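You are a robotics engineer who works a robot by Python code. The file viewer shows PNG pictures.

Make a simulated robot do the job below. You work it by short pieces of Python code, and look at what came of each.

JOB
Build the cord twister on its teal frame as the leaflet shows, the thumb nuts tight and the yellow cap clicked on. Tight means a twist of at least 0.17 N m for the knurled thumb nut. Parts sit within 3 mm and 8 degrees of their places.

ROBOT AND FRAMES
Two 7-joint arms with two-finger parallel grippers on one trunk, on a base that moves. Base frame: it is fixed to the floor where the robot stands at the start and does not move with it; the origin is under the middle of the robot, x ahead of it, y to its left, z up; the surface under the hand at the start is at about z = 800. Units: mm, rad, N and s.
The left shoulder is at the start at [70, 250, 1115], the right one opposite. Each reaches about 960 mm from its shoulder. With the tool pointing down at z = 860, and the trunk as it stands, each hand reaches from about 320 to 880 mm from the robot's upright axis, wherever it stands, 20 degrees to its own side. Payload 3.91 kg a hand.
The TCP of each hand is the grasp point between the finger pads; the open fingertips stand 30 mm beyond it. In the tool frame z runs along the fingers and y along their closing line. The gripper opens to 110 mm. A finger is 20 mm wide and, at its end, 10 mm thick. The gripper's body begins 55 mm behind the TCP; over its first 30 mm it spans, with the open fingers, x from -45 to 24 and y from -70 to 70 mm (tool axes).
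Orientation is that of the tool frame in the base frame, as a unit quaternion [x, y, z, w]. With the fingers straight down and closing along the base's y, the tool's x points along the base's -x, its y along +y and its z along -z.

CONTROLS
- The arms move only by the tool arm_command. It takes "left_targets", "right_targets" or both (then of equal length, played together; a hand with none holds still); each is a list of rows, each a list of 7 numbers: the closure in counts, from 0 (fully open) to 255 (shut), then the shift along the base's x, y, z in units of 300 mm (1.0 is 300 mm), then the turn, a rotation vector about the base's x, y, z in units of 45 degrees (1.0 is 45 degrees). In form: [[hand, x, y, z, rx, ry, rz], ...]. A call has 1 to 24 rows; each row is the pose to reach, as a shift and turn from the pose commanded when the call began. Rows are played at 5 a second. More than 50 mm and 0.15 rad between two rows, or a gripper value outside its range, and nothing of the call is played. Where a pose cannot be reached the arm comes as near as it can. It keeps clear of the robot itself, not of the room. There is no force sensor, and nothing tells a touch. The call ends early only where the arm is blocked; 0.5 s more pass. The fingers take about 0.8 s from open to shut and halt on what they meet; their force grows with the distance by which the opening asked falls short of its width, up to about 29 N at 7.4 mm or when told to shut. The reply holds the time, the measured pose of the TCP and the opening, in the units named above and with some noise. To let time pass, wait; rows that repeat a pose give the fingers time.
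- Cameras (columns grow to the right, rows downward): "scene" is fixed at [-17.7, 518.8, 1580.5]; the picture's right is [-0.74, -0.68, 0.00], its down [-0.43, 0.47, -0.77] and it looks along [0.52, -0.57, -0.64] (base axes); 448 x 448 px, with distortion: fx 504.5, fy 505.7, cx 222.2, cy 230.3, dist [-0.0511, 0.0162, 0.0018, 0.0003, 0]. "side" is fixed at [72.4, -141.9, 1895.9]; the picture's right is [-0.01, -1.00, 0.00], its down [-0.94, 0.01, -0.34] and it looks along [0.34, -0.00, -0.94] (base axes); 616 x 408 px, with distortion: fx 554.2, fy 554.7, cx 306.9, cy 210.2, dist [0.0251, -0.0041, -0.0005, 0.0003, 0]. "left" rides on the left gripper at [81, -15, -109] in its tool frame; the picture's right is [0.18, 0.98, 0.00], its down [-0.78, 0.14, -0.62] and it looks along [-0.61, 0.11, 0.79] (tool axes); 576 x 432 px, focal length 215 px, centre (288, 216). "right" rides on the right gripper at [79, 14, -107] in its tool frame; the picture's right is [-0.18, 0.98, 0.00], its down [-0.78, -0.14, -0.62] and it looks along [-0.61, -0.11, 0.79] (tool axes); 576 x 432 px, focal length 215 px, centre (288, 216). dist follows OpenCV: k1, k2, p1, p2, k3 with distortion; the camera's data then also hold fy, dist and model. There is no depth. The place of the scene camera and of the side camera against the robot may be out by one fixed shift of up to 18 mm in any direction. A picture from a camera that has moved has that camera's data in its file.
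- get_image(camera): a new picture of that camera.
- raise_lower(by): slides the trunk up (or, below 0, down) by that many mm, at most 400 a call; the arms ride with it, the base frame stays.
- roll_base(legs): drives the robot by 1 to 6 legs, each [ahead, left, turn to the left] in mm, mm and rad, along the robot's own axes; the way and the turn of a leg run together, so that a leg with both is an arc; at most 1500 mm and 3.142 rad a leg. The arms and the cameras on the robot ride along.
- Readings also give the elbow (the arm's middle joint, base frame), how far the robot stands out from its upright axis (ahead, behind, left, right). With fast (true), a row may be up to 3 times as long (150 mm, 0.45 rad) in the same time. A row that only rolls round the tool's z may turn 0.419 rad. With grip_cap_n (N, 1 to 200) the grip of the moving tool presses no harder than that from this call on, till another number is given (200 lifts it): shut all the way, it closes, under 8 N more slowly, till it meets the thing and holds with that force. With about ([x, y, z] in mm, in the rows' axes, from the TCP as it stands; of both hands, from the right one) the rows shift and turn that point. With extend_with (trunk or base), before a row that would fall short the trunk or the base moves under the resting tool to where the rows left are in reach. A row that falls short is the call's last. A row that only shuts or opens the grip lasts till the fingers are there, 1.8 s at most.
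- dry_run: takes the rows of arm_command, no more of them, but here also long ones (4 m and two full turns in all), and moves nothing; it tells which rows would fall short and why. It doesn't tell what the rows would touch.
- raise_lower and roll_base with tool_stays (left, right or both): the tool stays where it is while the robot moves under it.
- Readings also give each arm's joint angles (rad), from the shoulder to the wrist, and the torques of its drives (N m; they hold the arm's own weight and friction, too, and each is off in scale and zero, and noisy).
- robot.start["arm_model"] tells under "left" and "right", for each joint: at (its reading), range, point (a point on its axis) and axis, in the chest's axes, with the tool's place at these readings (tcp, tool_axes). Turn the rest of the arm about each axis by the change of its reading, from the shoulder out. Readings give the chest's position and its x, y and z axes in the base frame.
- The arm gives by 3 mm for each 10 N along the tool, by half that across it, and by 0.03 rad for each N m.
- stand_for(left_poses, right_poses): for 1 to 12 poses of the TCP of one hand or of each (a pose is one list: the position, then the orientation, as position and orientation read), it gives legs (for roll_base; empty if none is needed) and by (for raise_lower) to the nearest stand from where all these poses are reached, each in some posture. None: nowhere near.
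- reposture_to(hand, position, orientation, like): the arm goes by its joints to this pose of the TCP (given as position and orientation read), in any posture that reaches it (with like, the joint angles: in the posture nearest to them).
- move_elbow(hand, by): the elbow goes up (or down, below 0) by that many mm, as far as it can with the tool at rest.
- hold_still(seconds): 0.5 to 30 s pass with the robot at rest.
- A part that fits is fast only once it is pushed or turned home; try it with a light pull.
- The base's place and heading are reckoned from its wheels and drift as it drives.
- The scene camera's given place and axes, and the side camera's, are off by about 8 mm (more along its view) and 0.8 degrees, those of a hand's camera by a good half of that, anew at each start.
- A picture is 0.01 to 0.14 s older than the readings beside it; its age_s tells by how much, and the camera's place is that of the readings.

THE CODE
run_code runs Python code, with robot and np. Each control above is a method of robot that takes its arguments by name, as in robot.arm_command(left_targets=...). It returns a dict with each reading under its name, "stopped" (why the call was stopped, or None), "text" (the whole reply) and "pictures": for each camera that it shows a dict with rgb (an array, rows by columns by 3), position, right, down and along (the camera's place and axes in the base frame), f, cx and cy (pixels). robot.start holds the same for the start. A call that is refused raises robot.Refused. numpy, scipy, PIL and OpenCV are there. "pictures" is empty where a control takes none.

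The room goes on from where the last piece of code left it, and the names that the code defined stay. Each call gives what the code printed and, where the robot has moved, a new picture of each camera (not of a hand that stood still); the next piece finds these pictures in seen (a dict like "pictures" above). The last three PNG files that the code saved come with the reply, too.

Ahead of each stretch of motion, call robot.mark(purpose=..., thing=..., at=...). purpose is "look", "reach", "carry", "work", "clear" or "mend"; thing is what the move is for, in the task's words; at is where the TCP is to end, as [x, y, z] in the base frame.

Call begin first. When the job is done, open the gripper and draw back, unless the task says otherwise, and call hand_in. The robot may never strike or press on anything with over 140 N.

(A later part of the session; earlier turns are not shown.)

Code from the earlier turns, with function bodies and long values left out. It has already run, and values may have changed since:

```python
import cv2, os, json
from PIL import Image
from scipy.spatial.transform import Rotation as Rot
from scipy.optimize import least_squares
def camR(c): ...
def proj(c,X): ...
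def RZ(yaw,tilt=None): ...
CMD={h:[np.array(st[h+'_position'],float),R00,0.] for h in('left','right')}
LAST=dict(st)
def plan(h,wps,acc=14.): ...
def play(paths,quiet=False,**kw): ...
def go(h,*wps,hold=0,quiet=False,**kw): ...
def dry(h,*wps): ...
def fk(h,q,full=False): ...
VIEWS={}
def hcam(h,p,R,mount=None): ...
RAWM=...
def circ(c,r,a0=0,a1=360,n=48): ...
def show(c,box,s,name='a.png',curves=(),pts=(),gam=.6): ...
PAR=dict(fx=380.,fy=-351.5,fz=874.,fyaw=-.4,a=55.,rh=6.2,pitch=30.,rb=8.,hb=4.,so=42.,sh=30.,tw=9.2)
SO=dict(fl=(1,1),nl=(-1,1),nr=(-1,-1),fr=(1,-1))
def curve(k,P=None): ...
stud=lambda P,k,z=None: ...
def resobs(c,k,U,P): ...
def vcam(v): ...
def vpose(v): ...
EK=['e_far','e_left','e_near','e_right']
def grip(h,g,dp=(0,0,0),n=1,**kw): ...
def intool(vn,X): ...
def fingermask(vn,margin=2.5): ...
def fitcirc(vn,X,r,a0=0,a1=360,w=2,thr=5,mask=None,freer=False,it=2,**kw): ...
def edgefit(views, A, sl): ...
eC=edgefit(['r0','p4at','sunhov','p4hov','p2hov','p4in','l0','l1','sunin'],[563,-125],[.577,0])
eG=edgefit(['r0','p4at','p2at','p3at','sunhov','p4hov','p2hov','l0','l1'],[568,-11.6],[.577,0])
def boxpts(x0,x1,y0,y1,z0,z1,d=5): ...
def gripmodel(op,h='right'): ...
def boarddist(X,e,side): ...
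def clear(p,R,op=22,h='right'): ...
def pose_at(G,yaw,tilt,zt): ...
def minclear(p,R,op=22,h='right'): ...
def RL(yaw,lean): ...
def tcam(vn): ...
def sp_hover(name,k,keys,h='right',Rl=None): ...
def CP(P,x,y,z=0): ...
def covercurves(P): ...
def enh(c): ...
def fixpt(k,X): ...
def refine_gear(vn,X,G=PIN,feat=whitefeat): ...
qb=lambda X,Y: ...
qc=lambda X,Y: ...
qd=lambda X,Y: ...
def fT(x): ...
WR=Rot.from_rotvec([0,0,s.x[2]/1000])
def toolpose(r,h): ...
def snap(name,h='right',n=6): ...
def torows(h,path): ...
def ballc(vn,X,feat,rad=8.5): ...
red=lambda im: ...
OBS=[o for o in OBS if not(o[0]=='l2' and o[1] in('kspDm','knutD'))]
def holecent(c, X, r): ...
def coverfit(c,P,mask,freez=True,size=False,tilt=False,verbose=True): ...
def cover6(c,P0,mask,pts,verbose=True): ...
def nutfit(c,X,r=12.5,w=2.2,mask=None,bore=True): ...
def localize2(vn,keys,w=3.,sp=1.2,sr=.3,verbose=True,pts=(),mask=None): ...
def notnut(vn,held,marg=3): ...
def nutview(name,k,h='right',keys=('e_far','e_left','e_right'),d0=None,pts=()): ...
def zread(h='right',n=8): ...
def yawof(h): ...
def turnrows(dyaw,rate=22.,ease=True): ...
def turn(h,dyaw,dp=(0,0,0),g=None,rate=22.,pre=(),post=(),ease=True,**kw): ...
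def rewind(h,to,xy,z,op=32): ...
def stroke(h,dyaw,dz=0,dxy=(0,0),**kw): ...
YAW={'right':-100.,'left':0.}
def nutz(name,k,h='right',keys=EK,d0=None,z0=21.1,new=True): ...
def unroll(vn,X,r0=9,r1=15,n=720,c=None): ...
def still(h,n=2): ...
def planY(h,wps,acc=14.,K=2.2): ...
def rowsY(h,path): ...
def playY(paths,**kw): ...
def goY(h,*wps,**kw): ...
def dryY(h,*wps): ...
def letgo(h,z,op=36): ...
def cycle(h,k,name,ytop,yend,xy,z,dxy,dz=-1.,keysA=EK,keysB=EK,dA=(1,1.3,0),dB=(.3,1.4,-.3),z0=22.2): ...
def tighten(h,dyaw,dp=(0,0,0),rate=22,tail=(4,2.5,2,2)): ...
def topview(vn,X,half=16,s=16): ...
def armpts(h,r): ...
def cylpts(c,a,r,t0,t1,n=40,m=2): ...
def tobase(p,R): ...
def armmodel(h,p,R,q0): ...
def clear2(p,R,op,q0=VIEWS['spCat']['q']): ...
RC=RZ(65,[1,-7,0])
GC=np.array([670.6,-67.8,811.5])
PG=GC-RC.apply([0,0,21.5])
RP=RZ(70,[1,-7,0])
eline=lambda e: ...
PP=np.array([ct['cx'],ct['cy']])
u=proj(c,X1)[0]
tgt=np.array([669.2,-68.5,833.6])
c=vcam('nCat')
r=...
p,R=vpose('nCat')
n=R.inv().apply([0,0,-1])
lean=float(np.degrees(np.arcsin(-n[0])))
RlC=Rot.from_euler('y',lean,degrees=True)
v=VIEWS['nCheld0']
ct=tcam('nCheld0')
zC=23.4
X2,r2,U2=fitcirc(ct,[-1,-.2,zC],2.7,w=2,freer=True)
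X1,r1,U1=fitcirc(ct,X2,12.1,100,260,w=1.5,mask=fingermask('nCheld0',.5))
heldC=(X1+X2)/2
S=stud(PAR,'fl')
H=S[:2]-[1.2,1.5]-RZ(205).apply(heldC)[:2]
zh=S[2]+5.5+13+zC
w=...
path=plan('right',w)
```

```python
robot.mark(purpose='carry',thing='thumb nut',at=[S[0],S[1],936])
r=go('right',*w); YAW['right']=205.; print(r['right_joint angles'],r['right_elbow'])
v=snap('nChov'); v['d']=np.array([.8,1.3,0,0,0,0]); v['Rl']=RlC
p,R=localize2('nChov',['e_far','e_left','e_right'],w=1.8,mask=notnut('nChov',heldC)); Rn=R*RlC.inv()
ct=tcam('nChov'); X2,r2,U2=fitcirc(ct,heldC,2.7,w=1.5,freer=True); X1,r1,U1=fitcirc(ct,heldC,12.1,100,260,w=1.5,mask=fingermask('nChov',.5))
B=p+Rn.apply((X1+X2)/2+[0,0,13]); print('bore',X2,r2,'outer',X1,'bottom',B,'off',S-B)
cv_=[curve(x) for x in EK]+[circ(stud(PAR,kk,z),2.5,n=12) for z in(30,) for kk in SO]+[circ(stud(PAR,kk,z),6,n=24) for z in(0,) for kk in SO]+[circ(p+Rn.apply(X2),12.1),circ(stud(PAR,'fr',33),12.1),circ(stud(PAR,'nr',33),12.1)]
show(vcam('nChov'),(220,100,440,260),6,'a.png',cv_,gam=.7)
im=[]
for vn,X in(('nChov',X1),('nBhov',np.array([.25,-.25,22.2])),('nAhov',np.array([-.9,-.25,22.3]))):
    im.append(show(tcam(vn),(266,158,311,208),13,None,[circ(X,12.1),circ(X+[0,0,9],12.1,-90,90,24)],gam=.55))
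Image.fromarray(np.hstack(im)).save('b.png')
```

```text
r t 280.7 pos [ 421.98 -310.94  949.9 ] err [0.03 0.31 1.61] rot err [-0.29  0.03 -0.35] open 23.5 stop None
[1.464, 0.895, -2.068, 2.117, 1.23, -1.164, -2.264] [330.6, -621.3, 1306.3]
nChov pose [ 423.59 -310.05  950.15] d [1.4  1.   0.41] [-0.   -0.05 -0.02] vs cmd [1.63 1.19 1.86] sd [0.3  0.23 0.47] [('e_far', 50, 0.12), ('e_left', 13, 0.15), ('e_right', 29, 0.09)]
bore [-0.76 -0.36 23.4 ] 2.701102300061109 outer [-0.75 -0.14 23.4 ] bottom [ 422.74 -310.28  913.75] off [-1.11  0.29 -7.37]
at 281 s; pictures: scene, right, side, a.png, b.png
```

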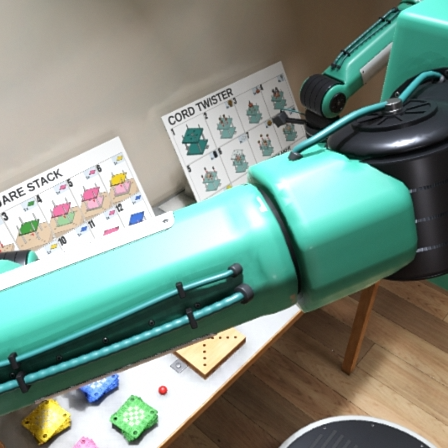

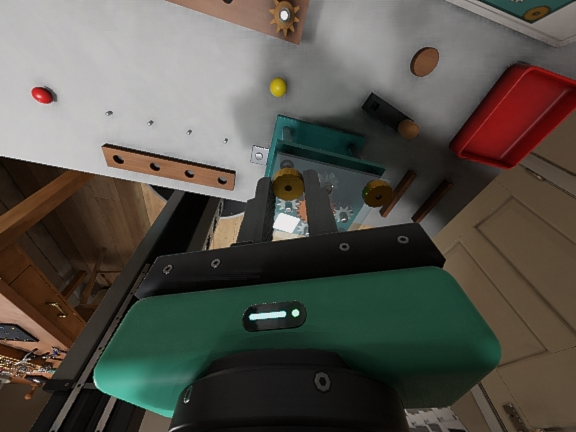

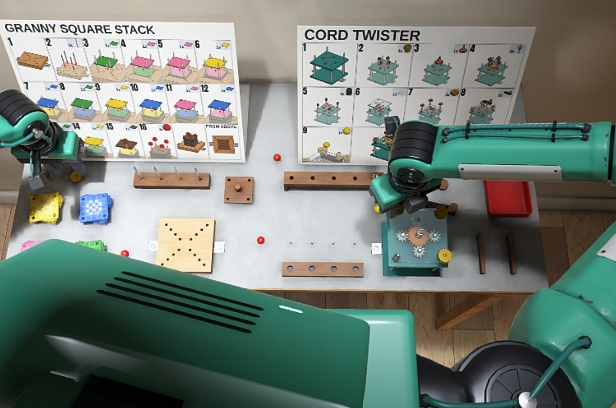

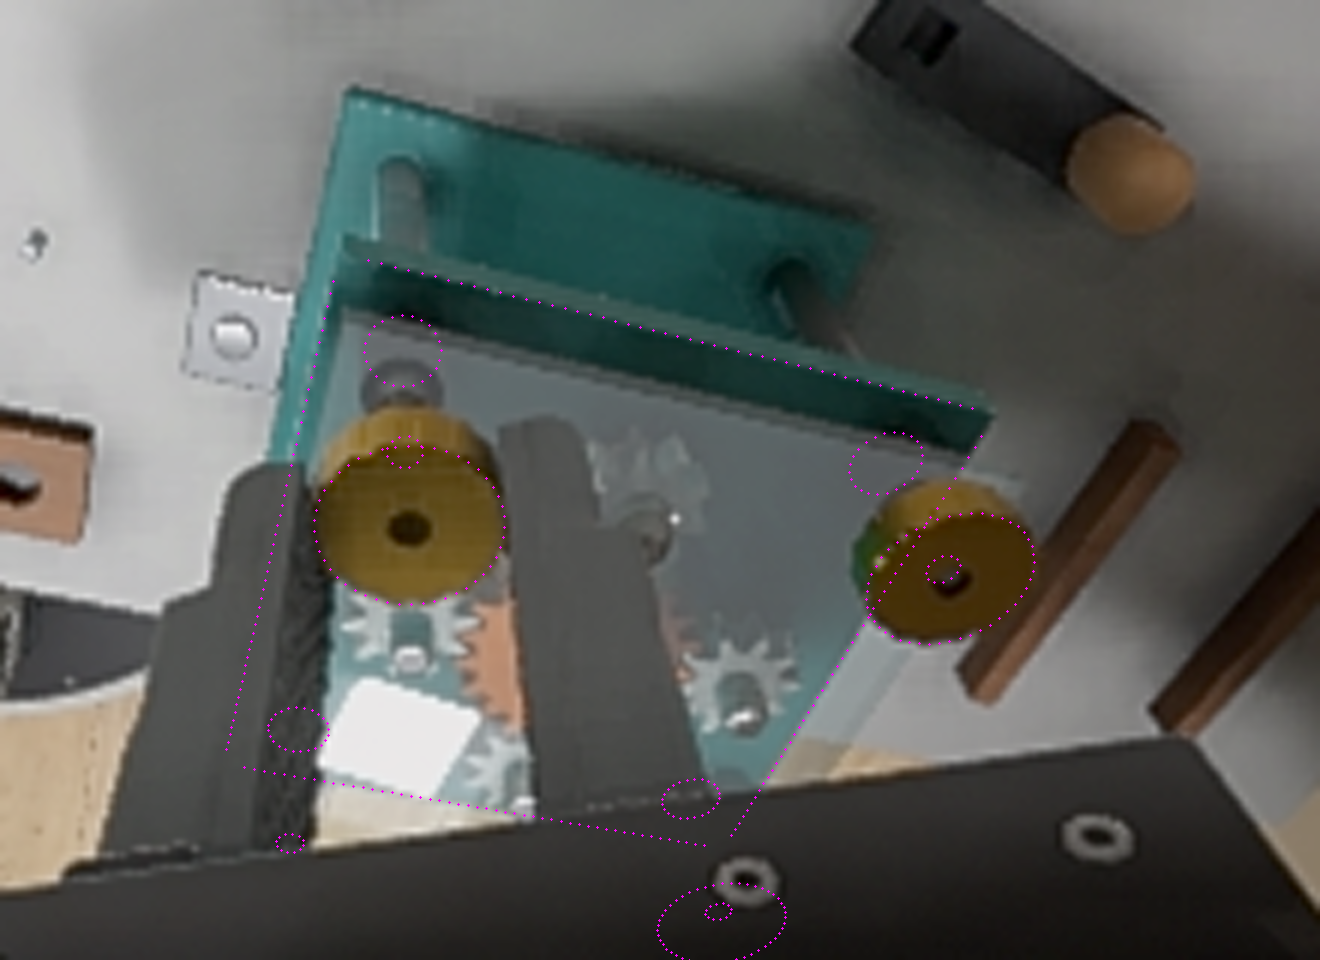

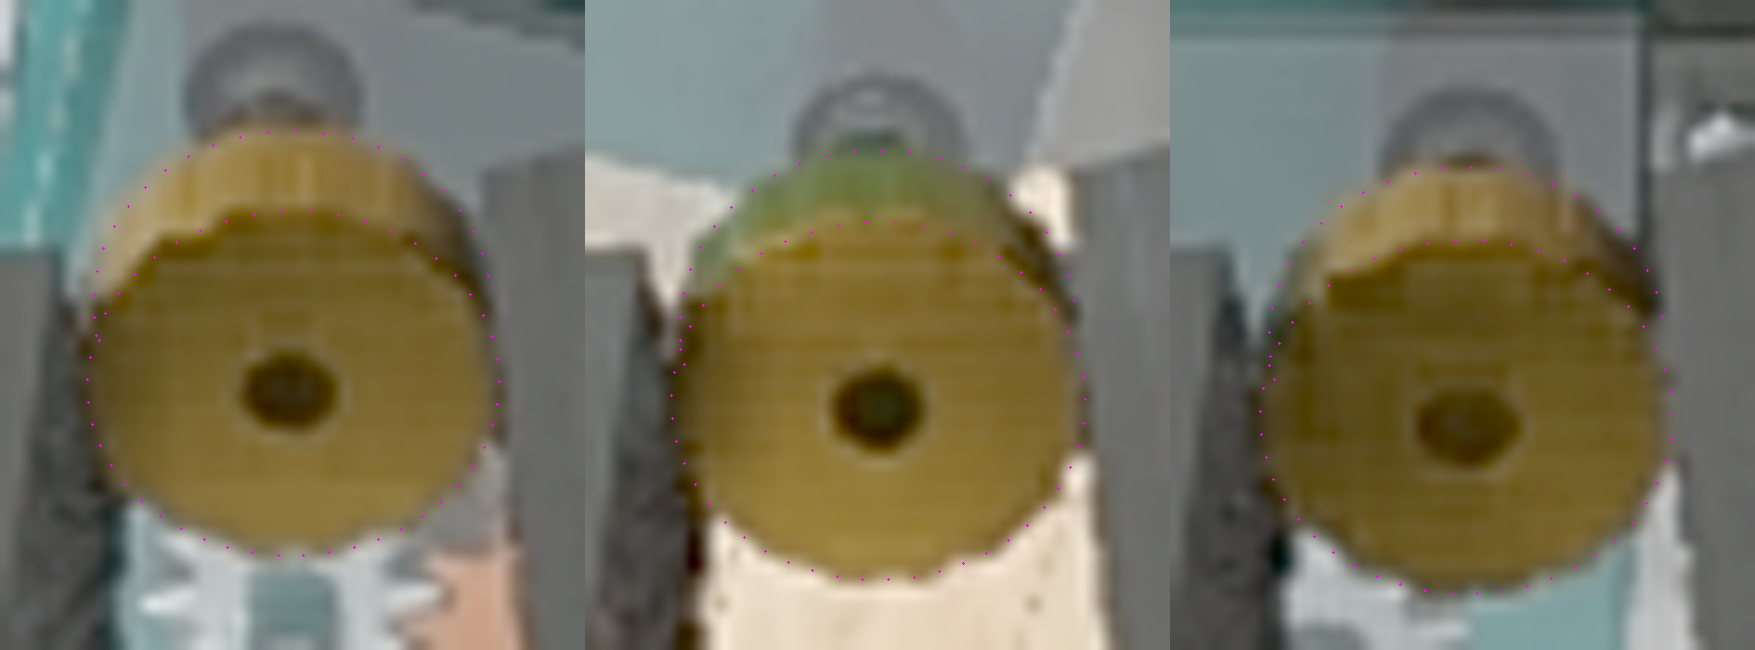

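```python
heldC=(X1+X2)/2
c0=CMD['right'][0]+[-1.1,.3,0]
r=go('right',dict(p=c0-[0,0,3.5],v=3,r=.5),dict(p=[c0[0],c0[1],932.3],v=4))
v=snap('nCin'); v['d']=VIEWS['nChov']['d'].copy(); v['Rl']=RlC
p,R=localize2('nCin',['e_far','e_left','e_right'],w=1.8,mask=notnut('nCin',heldC)); Rn=R*RlC.inv()
ct=tcam('nCin'); X2,r2,U2=fitcirc(ct,heldC,2.7,w=1.5,freer=True); X1,r1,U1=fitcirc(ct,heldC,12.1,100,260,w=1.5,mask=fingermask('nCin',.5))
T=p+Rn.apply((X1+X2)/2); print('bore',X2,r2,'outer',X1,'top',T,T[2]-PAR['fz'],'off',(S-T)[:2])
Image.fromarray(np.hstack([show(tcam(vn),(266,152,311,208),13,None,[circ(heldC,12.1),circ(heldC+[0,0,9],12.1,-90,90,24)],gam=.55) for vn in('nChov','nCin')])).save('a.png')
```

```text
r t 282.0 pos [ 420.38 -311.24  934.4 ] err [-0.47 -0.3   2.1 ] rot err [-0.01 -0.14 -0.13] open 23.6 stop None
nCin pose [ 422.42 -309.64  935.74] d [1.59 1.84 0.73] [-0.01 -0.02  0.03] vs cmd [1.56 1.3  3.44] sd [0.27 0.19 0.44] [('e_far', 50, 0.12), ('e_left', 9, 0.15), ('e_right', 23, 0.1)]
bore [-0.93 -0.27 23.4 ] 2.5955908553200904 outer [-0.88 -0.36 23.4 ] top [ 421.52 -309.74  912.34] 35.95438058652303 off [ 0.12 -0.25]
at 282 s; pictures: scene, right, side, a.png
```

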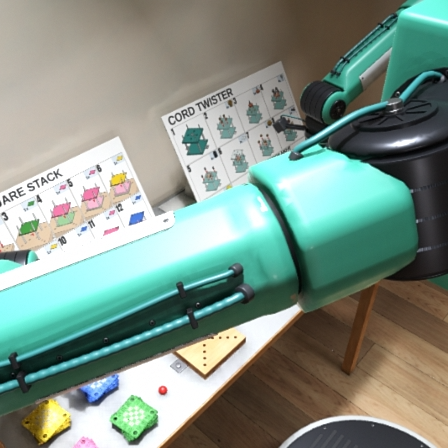

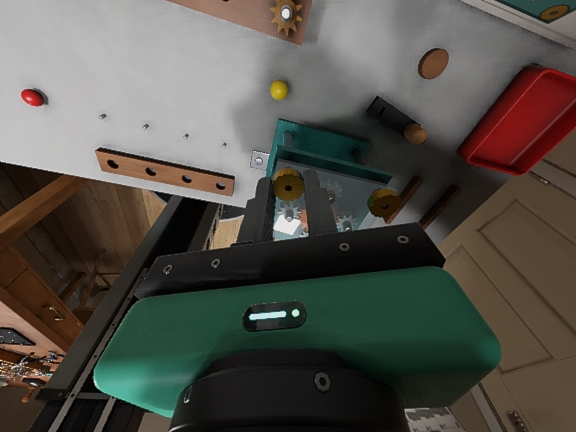

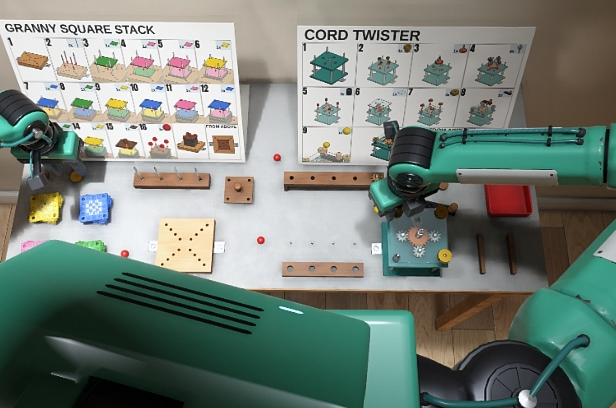

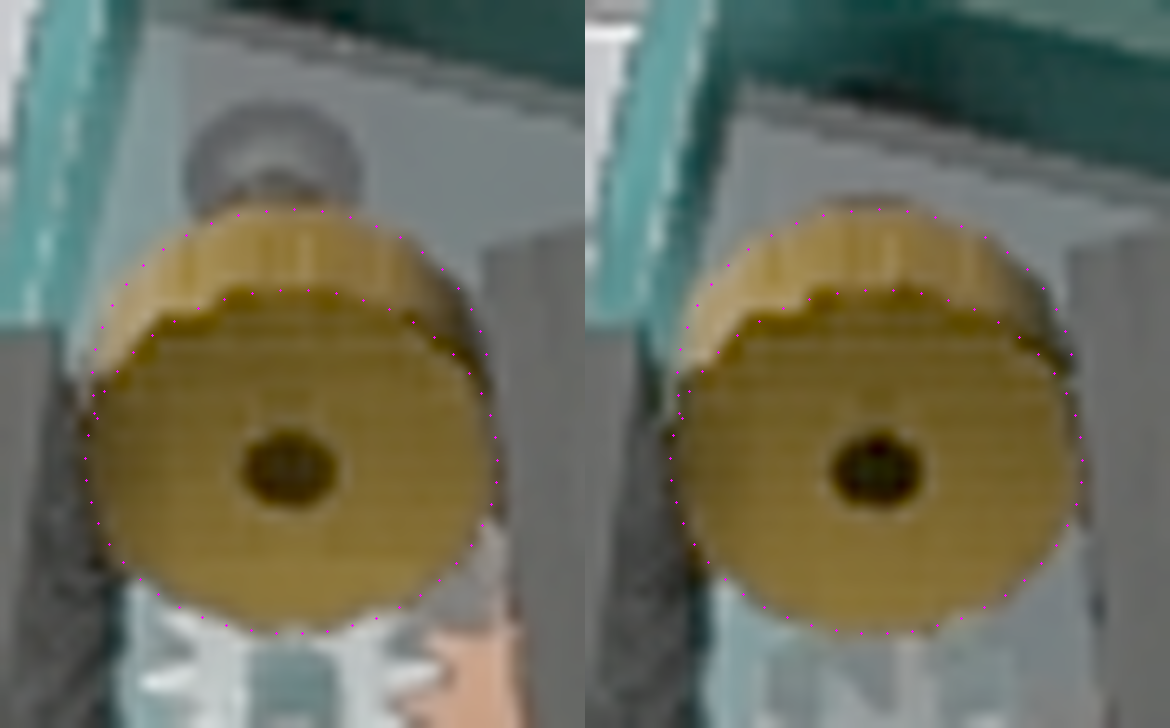

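```python
robot.mark(purpose='work',thing='thumb nut',at=[S[0],S[1],931])
kt=RlC.inv().apply([-.9,-.3,27.9]); p0,R0_,_=CMD['right']; Kc=p0+R0_.apply(kt)
path=[]
for f in(.2,.5,.8,1.):
    R_=RL(205-24*f,lean*(1-f)); path.append((Kc-R_.apply(kt)-[0,0,.9*f],R_,255))
r=play({'right':path}); YAW['right']=181.; print(CMD['right'][0],S)
XY=S[:2]-[1.3,1.3]
d=XY+[.7,-.2]-RZ(-98).apply([.8,0,0])[:2]-CMD['right'][0][:2]
r=stroke('right',-276,dz=-.2,dxy=d)
nutz('nCs1b','fl',d0=[.3,1.3,0,0,0,0],z0=23.4)
show(vcam('nCs1b'),(150,40,400,260),4,'a.png',[curve(x) for x in EK],gam=.7)
```

```text
r t 283.2 pos [ 420.08 -310.74  935.5 ] err [0.99 0.63 4.1 ] rot err [-0.   -0.    0.16] open 23.6 stop None
[ 419.09 -311.36  931.4 ] [ 421.64 -309.99  906.39]
r t 286.3 pos [ 421.98 -313.14  935.2 ] err [ 1.06 -0.85  4.  ] rot err [ 0.08 -0.08  0.07] open 23.6 stop None
   yaw -95.0 q7 2.815 torques [15.86, 5.74, 3.87, 1.31, -0.47, -0.1, 0.31] elbow [256.1, -638.4, 1187.9]
nCs1b pose [ 421.07 -311.36  933.81] d [-0.96  1.96 -1.25] [0.06 0.07 0.22] vs cmd [0.15 0.93 2.61] sd [0.21 0.27 0.45] [('e_far', 6, 0.21), ('e_left', 48, 0.26), ('e_near', 36, 0.11)]
   bore [ 0.6 -0.3 23.4] outer [ 0.55 -0.38 23.4 ] top above plate / side miss [(35.52, 0.57), (35.63, 0.64)] TCP above plate 57.42
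at 286 s; pictures: scene, right, side, a.png
```

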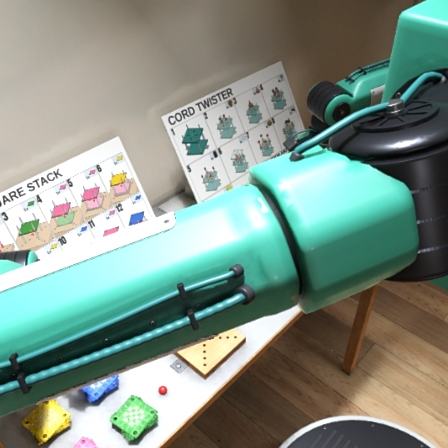

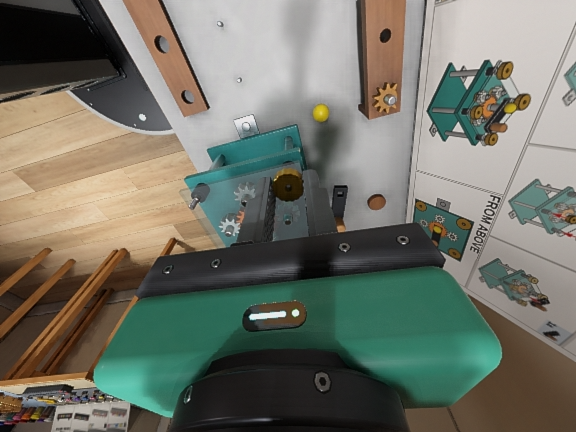

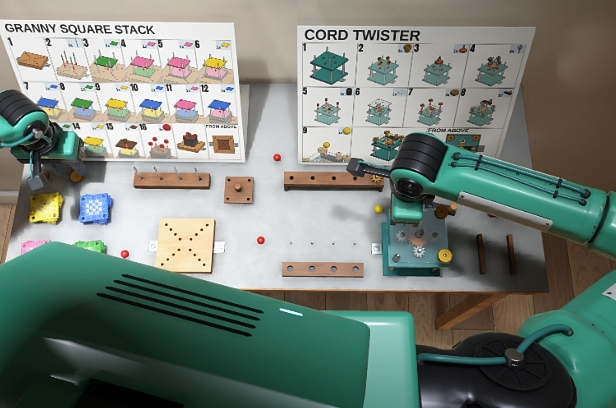

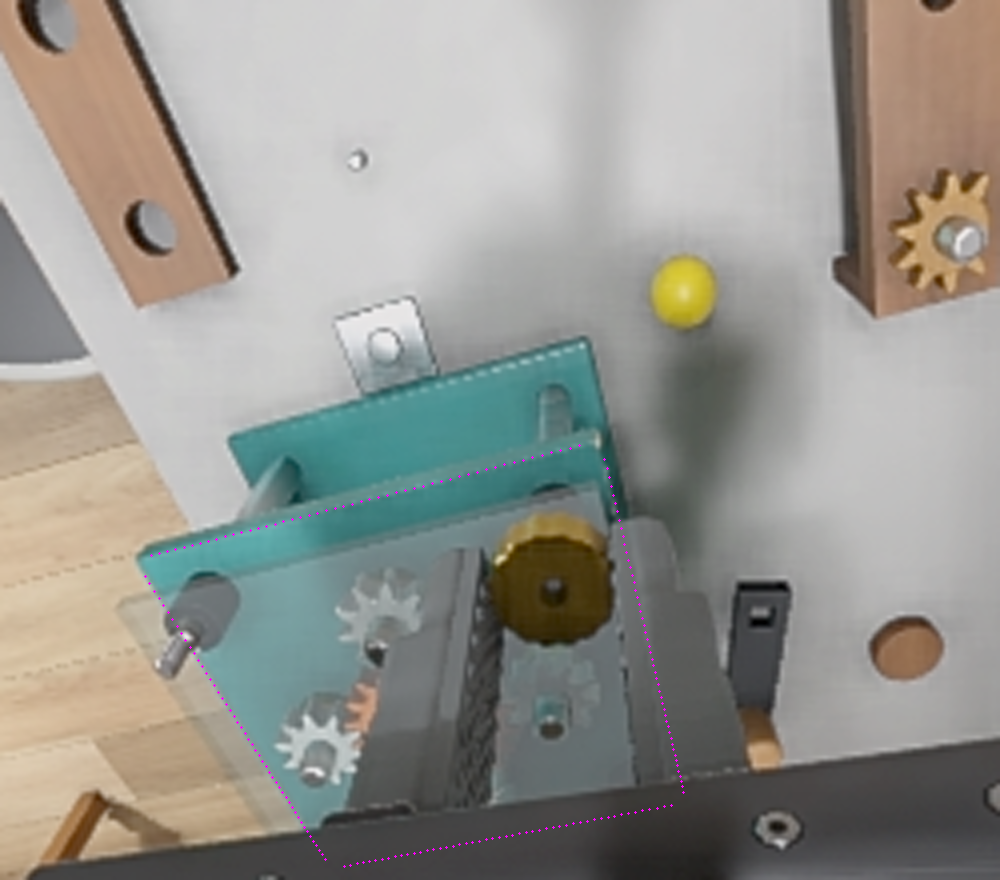

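```python
for i,z in((2,933.2),(3,932.5),(4,931.8)):
    r,op0=cycle('right','fl','nCs%d'%i,222,-95,XY,z,(.7,-.1),keysA=('e_far','e_left','e_right'),keysB=('e_far','e_left','e_near'),dA=(1.3,1.4,0),dB=(0,1.6,-.3))
    if r['right_joint torques'][6]>.45 or abs(r['right_opening']-op0)>.25: break
Image.fromarray(np.hstack([show(vcam(n_),(263,150,313,215),9,None,gam=.55) for n_ in('nCs1b','nCs%da'%i,'nCs%db'%i)])).save('a.png')
```

```text
r t 290.7 pos [ 419.58 -311.84  933.9 ] err [-0.75 -0.54  0.7 ] rot err [-0.21 -0.08 -0.29] open 24.1 stop None
   yaw -138.0 q7 -2.51 torques [19.3, -0.59, 4.25, 2.78, 0.04, 0.14, 0.34] elbow [328.4, -624.5, 1305.8]
nCs2a pose [ 421.71 -310.02  934.57] d [1.05 2.11 0.2 ] [ 0.01 -0.01  0.03] vs cmd [1.37 1.28 1.37] sd [0.26 0.18 0.48] [('e_far', 39, 0.01), ('e_left', 11, 0.12), ('e_right', 7, 0.24)]
   bore [ 0.39 -0.18 22.2 ] outer [ 0.45 -0.3  22.2 ] top above plate / side miss [(35.37, 0.09), (35.3, 0.22)] TCP above plate 58.18
r t 294.1 pos [ 419.78 -312.04  933.3 ] err [-1.25 -0.64  1.1 ] rot err [-0.09 -0.24 -0.25] open 24.1 stop None
   yaw -95.0 q7 2.824 torques [16.17, 5.31, 4.23, 3.62, 0.03, -0.11, 0.3] elbow [255.4, -639.2, 1190.6]
nCs2b pose [ 421.04 -310.35  932.87] d [ 0.26  2.35 -1.09] [0.04 0.05 0.16] vs cmd [0.01 1.04 0.67] sd [0.7  0.42 0.96] [('e_left', 49, 0.25), ('e_near', 35, 0.12)]
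   bore [ 0.23 -0.72 22.2 ] outer [ 0.61 -0.16 22.2 ] top above plate / side miss [(34.96, 1.18), (34.17, 0.7)] TCP above plate 56.49
== sank 1.7 opening 24.1 24.1 T7 0.3
r t 298.5 pos [ 419.58 -311.54  933.1 ] err [-0.75 -0.24  0.6 ] rot err [-0.04  0.11  0.22] open 23.3 stop None
   yaw -138.0 q7 -2.522 torques [19.47, -0.24, 5.17, 1.51, -0.08, -0.05, 0.32] elbow [328.0, -623.7, 1303.2]
nCs3a pose [ 422.08 -309.85  933.8 ] d [2.02 2.49 0.12] [ 0.   -0.04  0.02] vs cmd [1.74 1.44 1.3 ] sd [0.27 0.18 0.48] [('e_far', 37, 0.12), ('e_left', 11, 0.12), ('e_right', 6, 0.17)]
   bore [-0.15 -0.25 22.2 ] outer [-0.08 -0.36 22.2 ] top above plate / side miss [(34.84, 0.11), (34.76, 0.23)] TCP above plate 57.41
r t 301.9 pos [ 420.58 -311.04  933.  ] err [-0.45  0.36  1.5 ] rot err [ 0.01  0.16 -0.25] open 23.3 stop None
   yaw -95.0 q7 2.822 torques [17.28, 5.98, 4.69, 2.19, -0.44, -0.38, 0.25] elbow [256.2, -639.0, 1187.3]
nCs3b pose [ 421.24 -309.97  931.86] d [-0.    1.51 -0.59] [0.04 0.06 0.17] vs cmd [0.21 1.42 0.36] sd [0.7  0.42 0.96] [('e_left', 48, 0.24), ('e_near', 35, 0.12)]
   bore [ 1.25  0.06 22.2 ] outer [-0.   -0.32 22.2 ] top above plate / side miss [(31.38, 0.61), (33.56, 0.74)] TCP above plate 55.47
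== sank 1.94 opening 23.3 23.3 T7 0.25
r t 306.5 pos [ 420.28 -310.74  933.1 ] err [-0.05  0.56  1.3 ] rot err [-0.04  0.11  0.11] open 23.9 stop None
   yaw -138.0 q7 -2.522 torques [19.54, -0.08, 4.36, 0.93, -0.04, -0.35, 0.32] elbow [328.9, -622.0, 1305.5]
nCs4a pose [ 422.36 -309.67  933.59] d [1.72 2.03 0.02] [ 0.01 -0.02  0.05] vs cmd [2.03 1.62 1.79] sd [0.27 0.18 0.49] [('e_far', 36, 0.01), ('e_left', 11, 0.12), ('e_right', 7, 0.25)]
   bore [-0.27 -0.3  22.2 ] outer [-0.26 -0.37 22.2 ] top above plate / side miss [(34.25, 0.15), (34.24, 0.22)] TCP above plate 57.21
r t 310.0 pos [ 422.48 -311.34  932.4 ] err [1.45 0.06 1.6 ] rot err [-0.08  0.08 -0.57] open 23.9 stop None
   yaw -95.0 q7 2.827 torques [17.36, 7.12, 5.27, 2.39, -0.45, -0.31, 0.34] elbow [254.5, -638.8, 1189.3]
nCs4b pose [ 421.52 -309.72  931.61] d [-0.27  1.74 -0.5 ] [0.05 0.07 0.18] vs cmd [0.48 1.68 0.81] sd [0.7  0.42 0.96] [('e_left', 49, 0.24), ('e_near', 37, 0.12)]
   bore [ 0.78  0.06 22.2 ] outer [-0.09 -0.3  22.2 ] top above plate / side miss [(31.38, 0.31), (32.92, 0.5)] TCP above plate 55.23
== sank 1.98 opening 23.9 23.9 T7 0.34
at 310 s; pictures: scene, side, a.png
```

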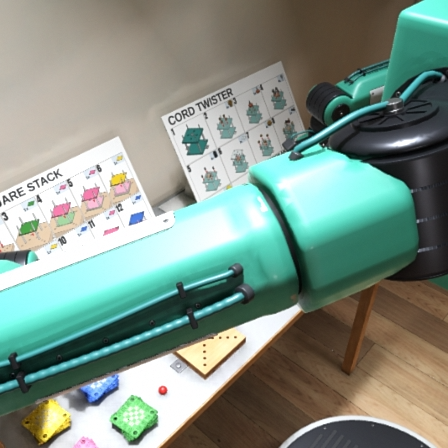

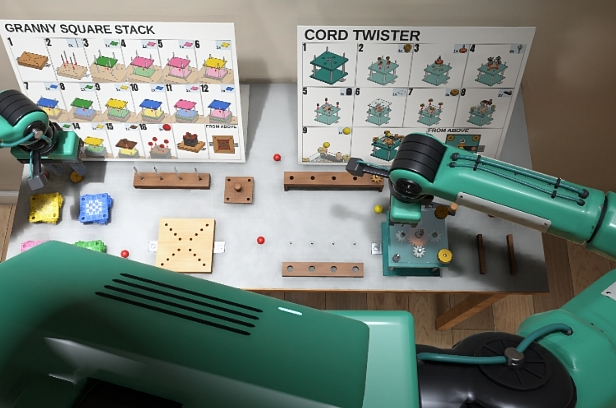

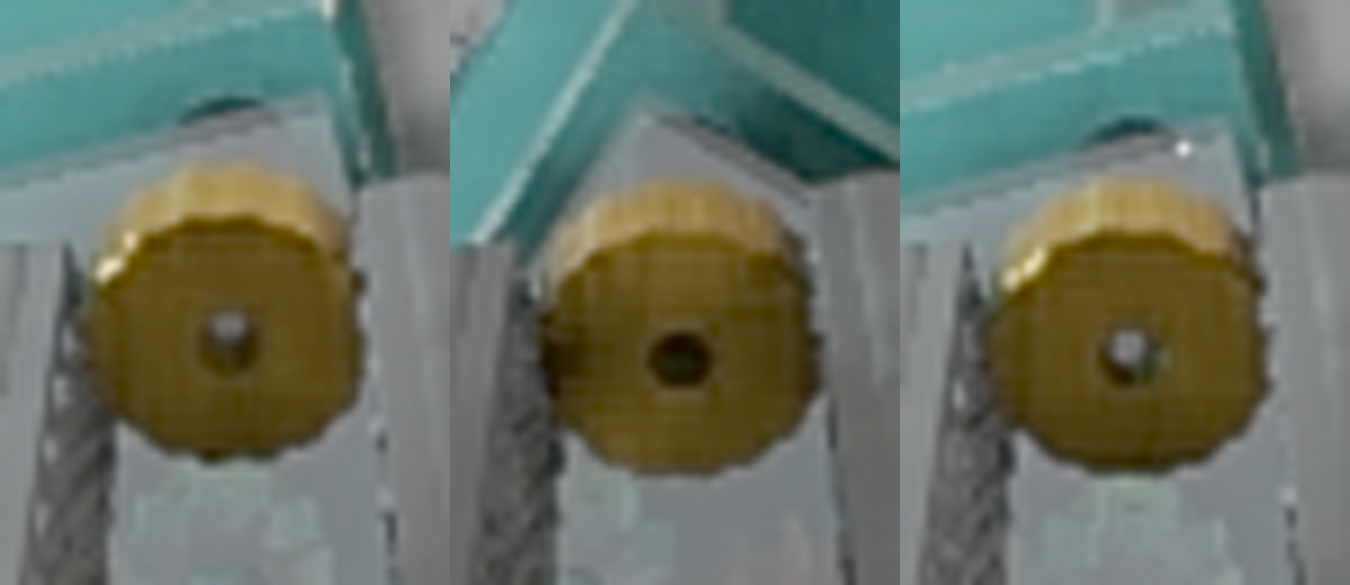

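```python
r=rewind('right',222,XY,930.9); op0=r['right_opening']
nutz('nCs5a','fl',keys=('e_far','e_left','e_right'),d0=[1.3,1.4,0,0,0,0],z0=22.2)
r=stroke('right',-252,dz=-.5,dxy=(.6,0),rate=23)
nutz('nCs5b','fl',d0=[0,1.6,-.3,0,0,0],z0=22.2)
r=stroke('right',-8,rate=4,ease=False)
nutz('nCs5c','fl',d0=[0,1.6,-.3,0,0,0],z0=22.2)
a=np.hstack([show(vcam(n_),(268,166,308,206),13,None,gam=.55) for n_ in('nCs5a','nCs5b','nCs5c')])
b=np.hstack([topview(n_,stud(PAR,'fl',33),16.25) for n_ in('nCs5a','nCs5b','nCs5c')])
Image.fromarray(np.vstack([a,b])).save('a.png')
```

```text
r t 314.4 pos [ 422.28 -311.24  932.1 ] err [1.95 0.06 1.2 ] rot err [-0.04  0.11  0.11] open 23.9 stop None
   yaw -138.0 q7 -2.522 torques [19.93, 1.08, 4.13, 0.68, -0.24, -0.37, 0.4] elbow [331.4, -622.9, 1305.9]
nCs5a pose [ 422.19 -309.73  932.11] d [ 1.04  1.99 -0.53] [ 0.05 -0.02  0.04] vs cmd [1.86 1.56 1.21] sd [0.27 0.18 0.49] [('e_far', 37, 0.12), ('e_left', 11, 0.12), ('e_right', 7, 0.37)]
   bore [ 0.39 -0.15 22.2 ] outer [-0.34 -0.25 22.2 ] top above plate / side miss [(31.97, 0.15), (33.2, 0.12)] TCP above plate 55.72
r t 317.2 pos [ 421.48 -310.24  930.4 ] err [ 0.55  1.06 -0.  ] rot err [ 0.22 -0.06  0.11] open 23.9 stop None
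   yaw -30.0 q7 1.721 torques [17.34, 6.85, 4.43, 2.26, -0.19, -0.78, 0.35] elbow [271.6, -639.3, 1210.7]
nCs5b pose [ 421.6  -309.82  931.64] d [0.14 0.55 0.12] [-0.   -0.02  0.05] vs cmd [0.66 1.47 1.24] sd [0.24 0.19 0.48] [('e_left', 46, 0.13), ('e_near', 50, 0.12), ('e_right', 15, 0.01)]
   bore [-0.15 -0.22 22.2 ] outer [ 0.18 -0.29 22.2 ] top above plate / side miss [(33.11, 0.01), (32.6, 0.14)] TCP above plate 55.25
r t 317.8 pos [ 421.38 -310.24  930.3 ] err [ 0.45  1.06 -0.1 ] rot err [ 0.11 -0.04  0.1 ] open 23.5 stop None
   yaw -38.0 q7 1.857 torques [17.34, 4.35, 4.27, 2.91, 0.31, -0.16, 0.34] elbow [267.8, -638.9, 1209.5]
nCs5c pose [ 421.36 -309.79  931.27] d [0.   0.57 0.15] [-0.01 -0.01  0.06] vs cmd [0.42 1.5  0.87] sd [0.25 0.2  0.5 ] [('e_left', 49, 0.13), ('e_near', 50, 0.12), ('e_right', 18, 0.02)]
   bore [-0.29 -0.11 22.2 ] outer [-0.04 -0.31 22.2 ] top above plate / side miss [(32.61, 0.09), (32.27, 0.33)] TCP above plate 54.89
at 318 s; pictures: scene, right, side, a.png
```

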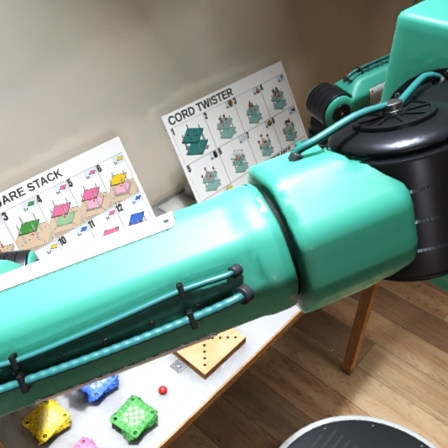

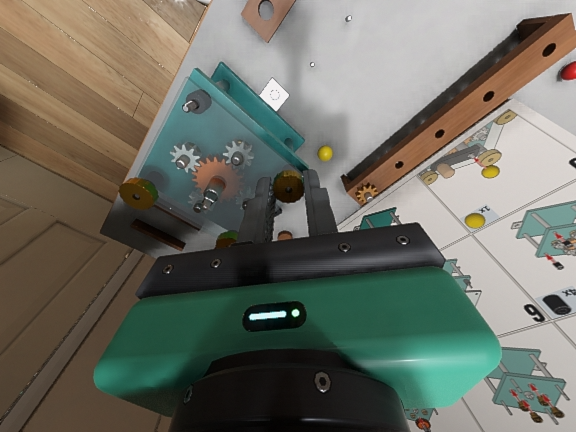

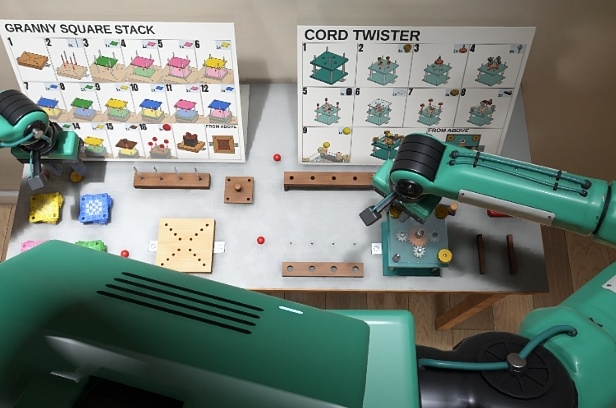

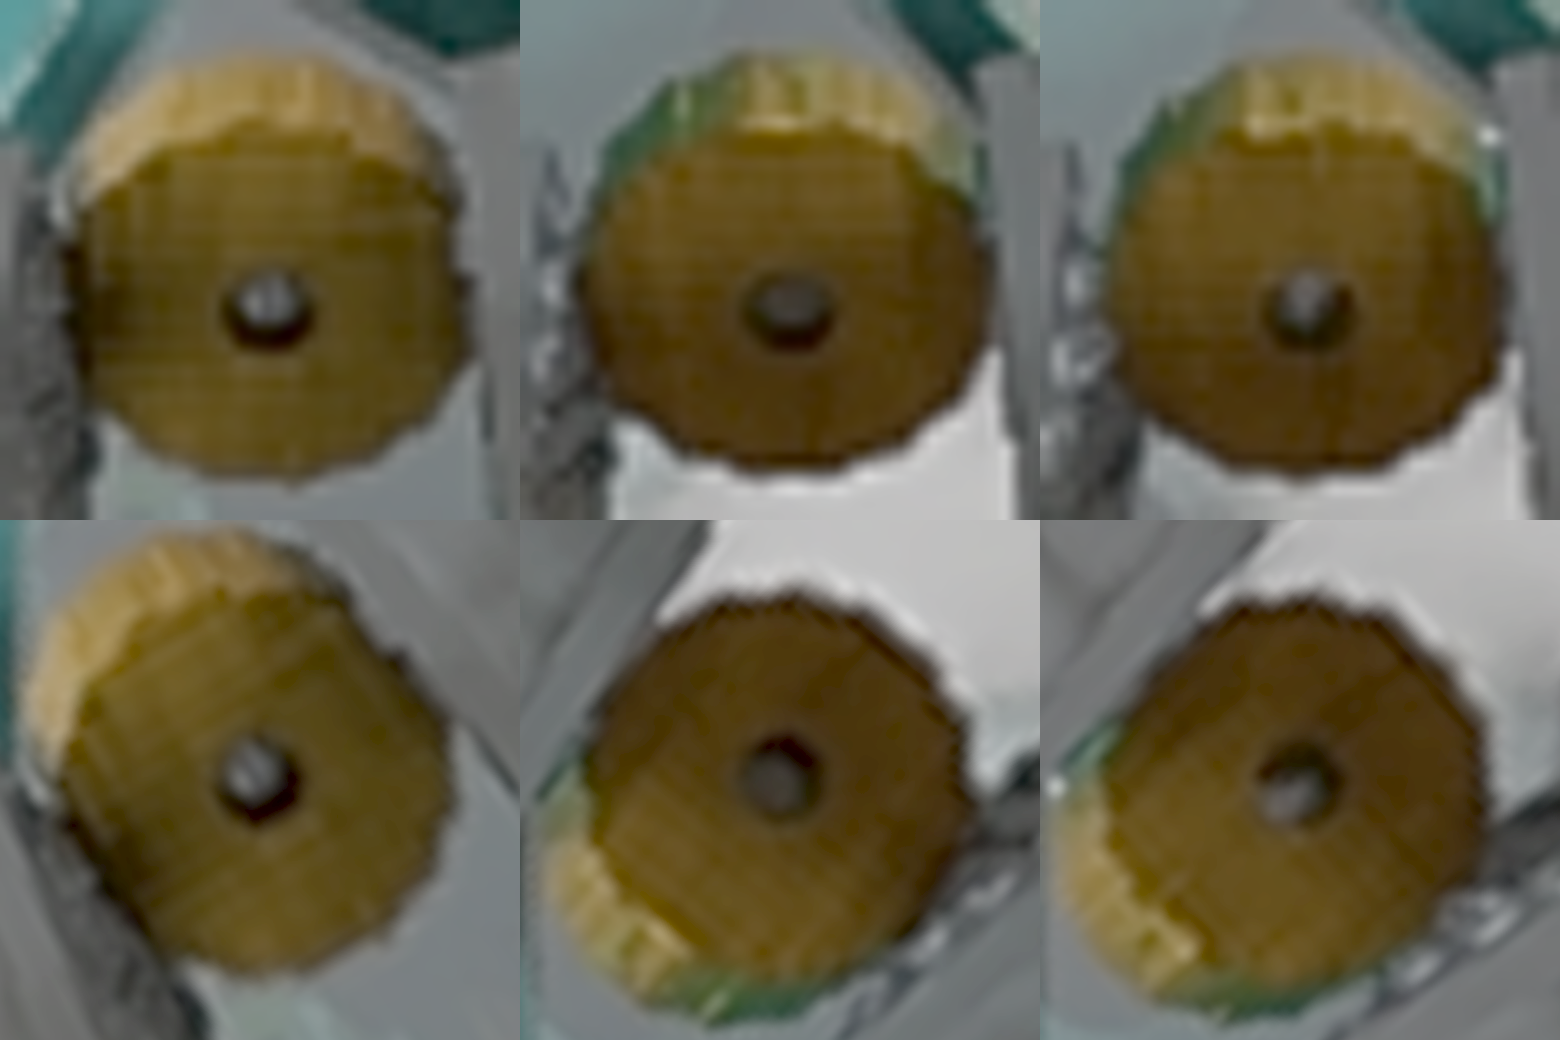

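```python
def fkyaw(vn):
    v=VIEWS[vn]; t,Rm=fk(v['h'],v['q']); R=WR*Rot.from_matrix(np.array(LAST['chest axes']).T@Rm)
    return np.degrees((R*v['cmd'][1].inv()).as_rotvec())
def camyaw(vn):
    v=VIEWS[vn]; t,Rm=RAWM[v['h']]; R2=Rot.from_matrix(camR(v['raw']).T)*Rm.inv()
    return np.degrees((R2*v['cmd'][1].inv()).as_rotvec())[2],np.degrees((v['R0']*v['cmd'][1].inv()).as_rotvec())[2]
def visyaw(vn):
    v=VIEWS[vn]; keep=v.get('d',np.zeros(6)).copy(); ob=[o for o in OBS if o[0]==vn]
    if not ob: return np.nan
    def f(d):
        c=hcam(v['h'],v['p']+d[:3],Rot.from_rotvec(d[3:]/100)*v['R']); r=[d[:3]/3,d[3:5]/.2,d[5:]/5]
        for _,k,U,sg in ob:
            e=resobs(c,k,U,PAR); r.append(np.sign(e)*np.sqrt(np.log1p((e/.6)**2))*.6/sg)
        return np.concatenate(r)
    s=least_squares(f,keep*[1,1,1,100,100,100]); R=Rot.from_rotvec(s.x[3:]/100)*v['R']
    return np.degrees((R*v['cmd'][1].inv()).as_rotvec())[2]
for vn in [k for k in VIEWS if k[:2] in('nA','nB','nC') and (k[2] in 'st' or k=='nArel' or k=='nApull')]:
    if vn.endswith('a'): continue
    print(vn,'op',VIEWS[vn]['op'],'fk %.2f'%fkyaw(vn)[2],'camdata %.2f reading %.2f'%camyaw(vn),'vision %.2f'%visyaw(vn))
```

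```text
nAt1 op 24.1 fk 0.07 camdata 0.06 reading 0.02 vision 0.20
nAt2 op 24.1 fk 0.10 camdata 0.06 reading 0.04 vision 0.06
nApull op 24.1 fk -0.04 camdata 0.06 reading -0.21 vision -0.17
nAs2b op 23.8 fk -0.50 camdata -0.48 reading -0.52 vision -0.35
nAs2c op 23.8 fk -0.39 camdata -0.41 reading -0.47 vision -0.35
nAs3b op 24.3 fk -0.45 camdata -0.43 reading -0.47 vision -0.14
nAs4b op 23.8 fk -0.49 camdata -0.53 reading -0.53 vision -0.39
nAs5b op 24.0 fk -0.16 camdata -0.12 reading -0.21 vision 0.04
nAs5c op 23.3 fk 0.05 camdata 0.02 reading -0.01 vision 0.08
nAs5d op 23.3 fk 0.07 camdata 0.04 reading -0.05 vision 0.10
nArel op 36.3 fk 0.05 camdata 0.05 reading 0.05 vision nan
nBs1b op 23.4 fk -0.16 camdata -0.14 reading -0.17 vision -0.10
nBs2b op 23.9 fk -0.44 camdata -0.36 reading -0.33 vision -0.34
nBs3b op 23.6 fk -0.41 camdata -0.33 reading -0.42 vision -0.31
nBs4b op 23.4 fk -0.42 camdata -0.34 reading -0.33 vision -0.31
nBs5b op 23.7 fk -0.19 camdata -0.17 reading -0.22 vision -0.17
nBs5c op 23.7 fk 0.53 camdata 0.53 reading 0.49 vision 0.54
nBs5d op 23.8 fk 0.34 camdata 0.35 reading 0.33 vision 0.48
nCs1b op 23.6 fk 0.11 camdata 0.11 reading 0.07 vision 0.71
nCs2b op 24.1 fk -0.30 camdata -0.25 reading -0.25 vision 0.22
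nCs3b op 23.3 fk -0.38 camdata -0.27 reading -0.25 vision 0.21
nCs4b op 23.9 fk -0.61 camdata -0.53 reading -0.57 vision -0.02
nCs5b op 23.9 fk 0.13 camdata 0.11 reading 0.11 vision 0.20
nCs5c op 23.5 fk -0.01 camdata 0.12 reading 0.10 vision 0.20
at 318 s; pictures: none, as the robot has not moved
```

```python
for j in range(3):
    r=stroke('right',-8,rate=4,ease=False)
    if r['right_joint torques'][6]>.5: break
nutz('nCs5d','fl',d0=[0,1.,0,0,0,0],z0=22.2)
a=np.hstack([show(vcam(n_),(268,166,308,206),13,None,gam=.55) for n_ in('nCs5b','nCs5c','nCs5d')])
b=np.hstack([topview(n_,stud(PAR,'fl',33),16.25) for n_ in('nCs5b','nCs5c','nCs5d')])
Image.fromarray(np.vstack([a,b])).save('a.png')
```

```text
r t 318.5 pos [ 421.48 -310.34  930.3 ] err [ 0.55  0.96 -0.1 ] rot err [0.   0.   0.48] open 23.5 stop None
   yaw -46.0 q7 1.983 torques [15.85, 4.81, 4.49, 3.01, 0.19, -0.08, 0.54] elbow [265.2, -636.4, 1205.0]
nCs5d pose [ 421.63 -309.94  931.09] d [-0.42  0.52 -0.13] [-0.    0.06  0.06] vs cmd [0.7  1.35 0.69] sd [0.27 0.21 0.53] [('e_left', 49, 0.12), ('e_near', 50, 0.12), ('e_right', 16, 0.19)]
   bore [ 0.47 -0.04 22.2 ] outer [ 0.06 -0.35 22.2 ] top above plate / side miss [(31.66, 0.14), (32.44, 0.36)] TCP above plate 54.7
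at 319 s; pictures: scene, right, side, a.png
```

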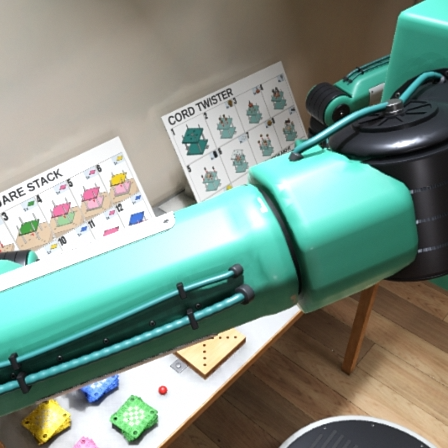

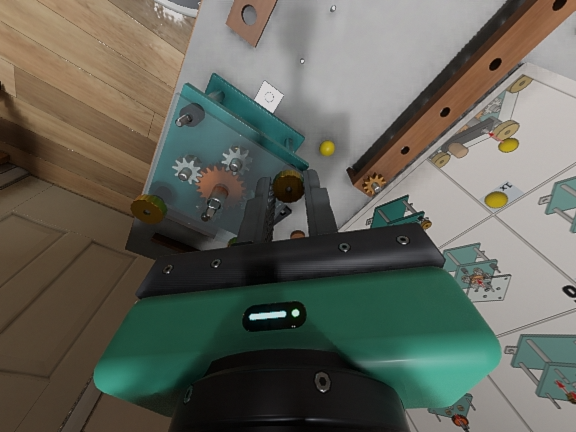

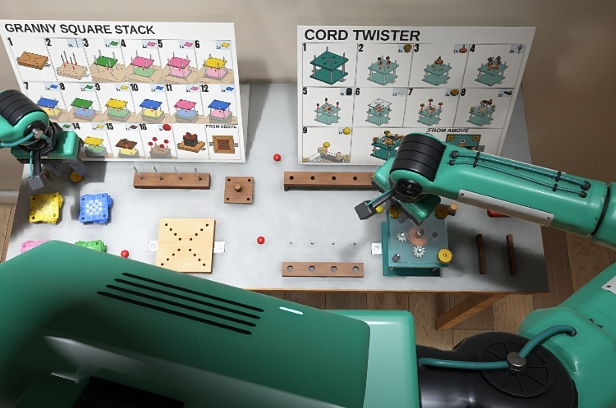

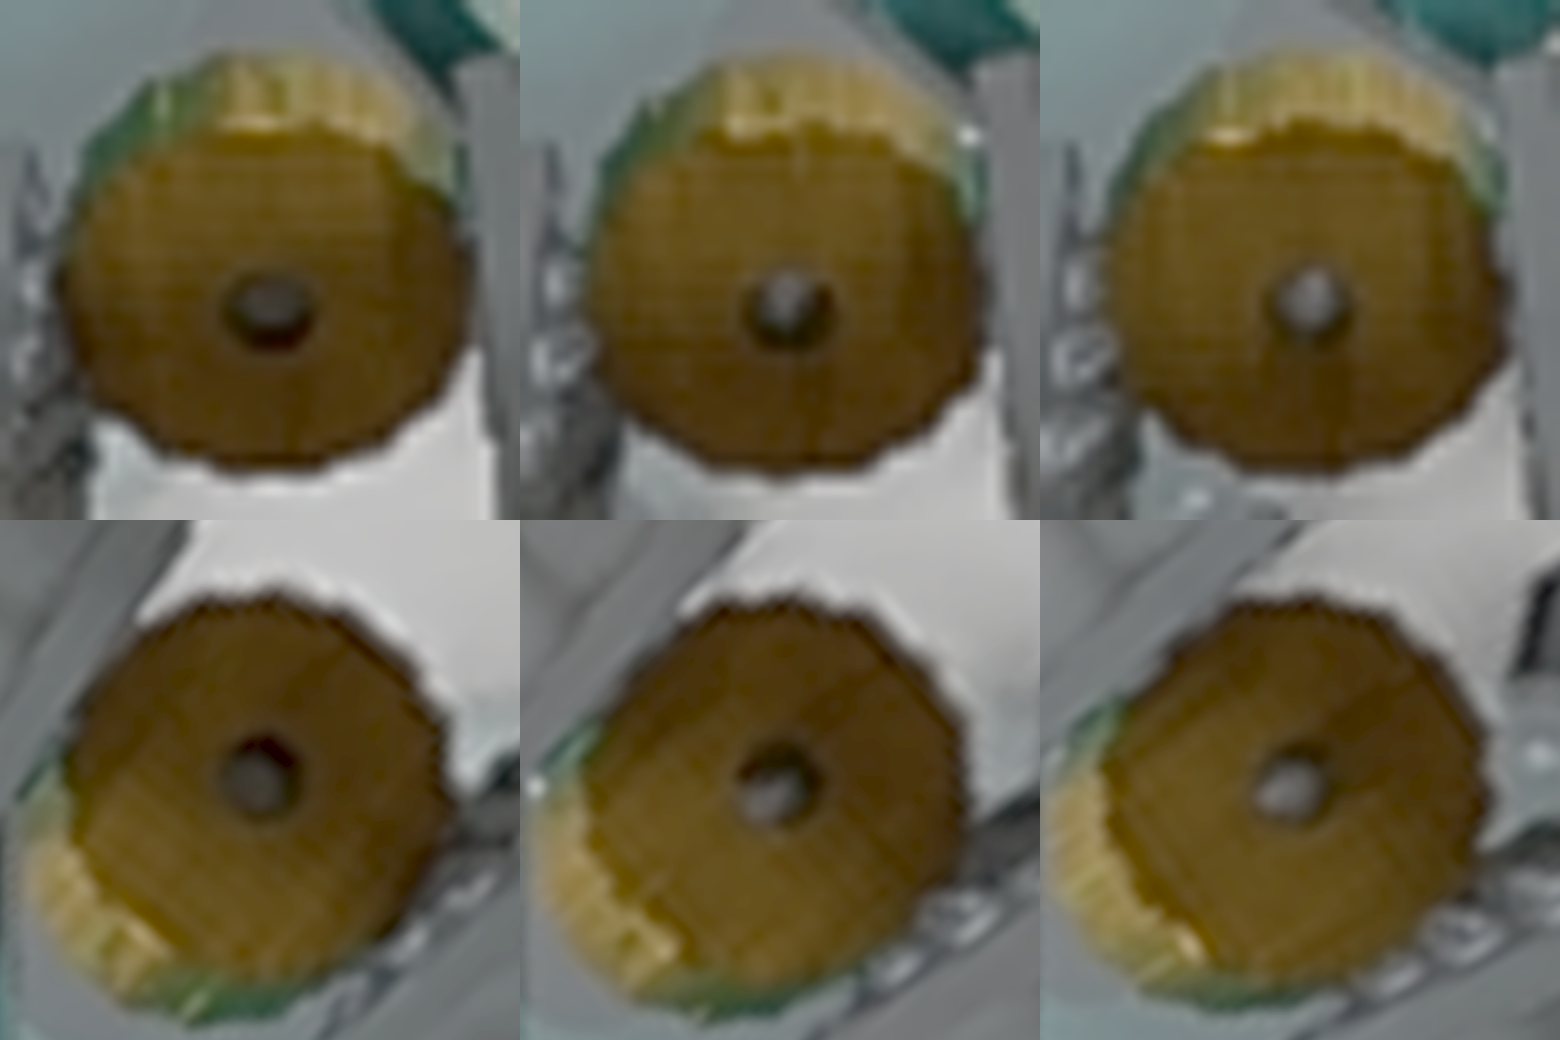

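```python
ims=[]
vs=['nAin3','nAt1','nAt2','nAs3a','nAs3b','nCin','nCs2b','sunpre']
for vn in vs:
    c=vcam(vn); u=proj(c,[466,-420,808])[0]; print(vn,u,c['position'])
    x0,y0=int(round(u[0]))-40,int(round(u[1]))-40
    im=np.zeros((480,480,3),np.uint8)
    try:
        t=show(c,(x0,y0,x0+80,y0+80),6,None,gam=.6); im[:t.shape[0],:t.shape[1]]=t
    except Exception as e: pass
    cv2.putText(im,'%s %d,%d'%(vn,x0,y0),(5,20),0,.6,(255,0,0),2); ims.append(im)
Image.fromarray(np.vstack([np.hstack(ims[:4]),np.hstack(ims[4:])])).save('a.png')
def rectz(vn,X,z,half=45,s=5):
    c=vcam(vn); a,b=np.meshgrid(np.arange(half,-half,-1/s),np.arange(half,-half,-1/s))
    P=np.stack([X[0]+b,X[1]+a,z+0*a],-1); u=proj(c,P.reshape(-1,3)).reshape(*a.shape,2).astype(np.float32)
    return np.ascontiguousarray((255*(cv2.remap(c['rgb'],u[...,0],u[...,1],cv2.INTER_CUBIC)/255.)**.6).astype(np.uint8))
ims=[rectz(vn,[466,-420],804.5) for vn in vs]
Image.fromarray(np.vstack([np.hstack(ims[:4]),np.hstack(ims[4:])])).save('b.png')
```

```text
nAin3 [312.89  98.14] [ 506.4  -394.32 1054.41]
nAt1 [243.62 126.85] [ 405.85 -478.06 1053.72]
nAt2 [332.3  149.68] [ 450.58 -314.25 1053.82]
nAs3a [326.93 111.38] [ 500.96 -362.98 1052.56]
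nAs3b [334.   143.15] [ 462.95 -319.19 1051.7 ]
nCin [395.58 120.29] [ 511.33 -285.29 1049.33]
nCs2b [339.87 208.37] [ 443.54 -228.   1051.68]
sunpre [286.13  95.4 ] [ 435.06 -413.56 1009.  ]
at 319 s; pictures: a.png, b.png
```

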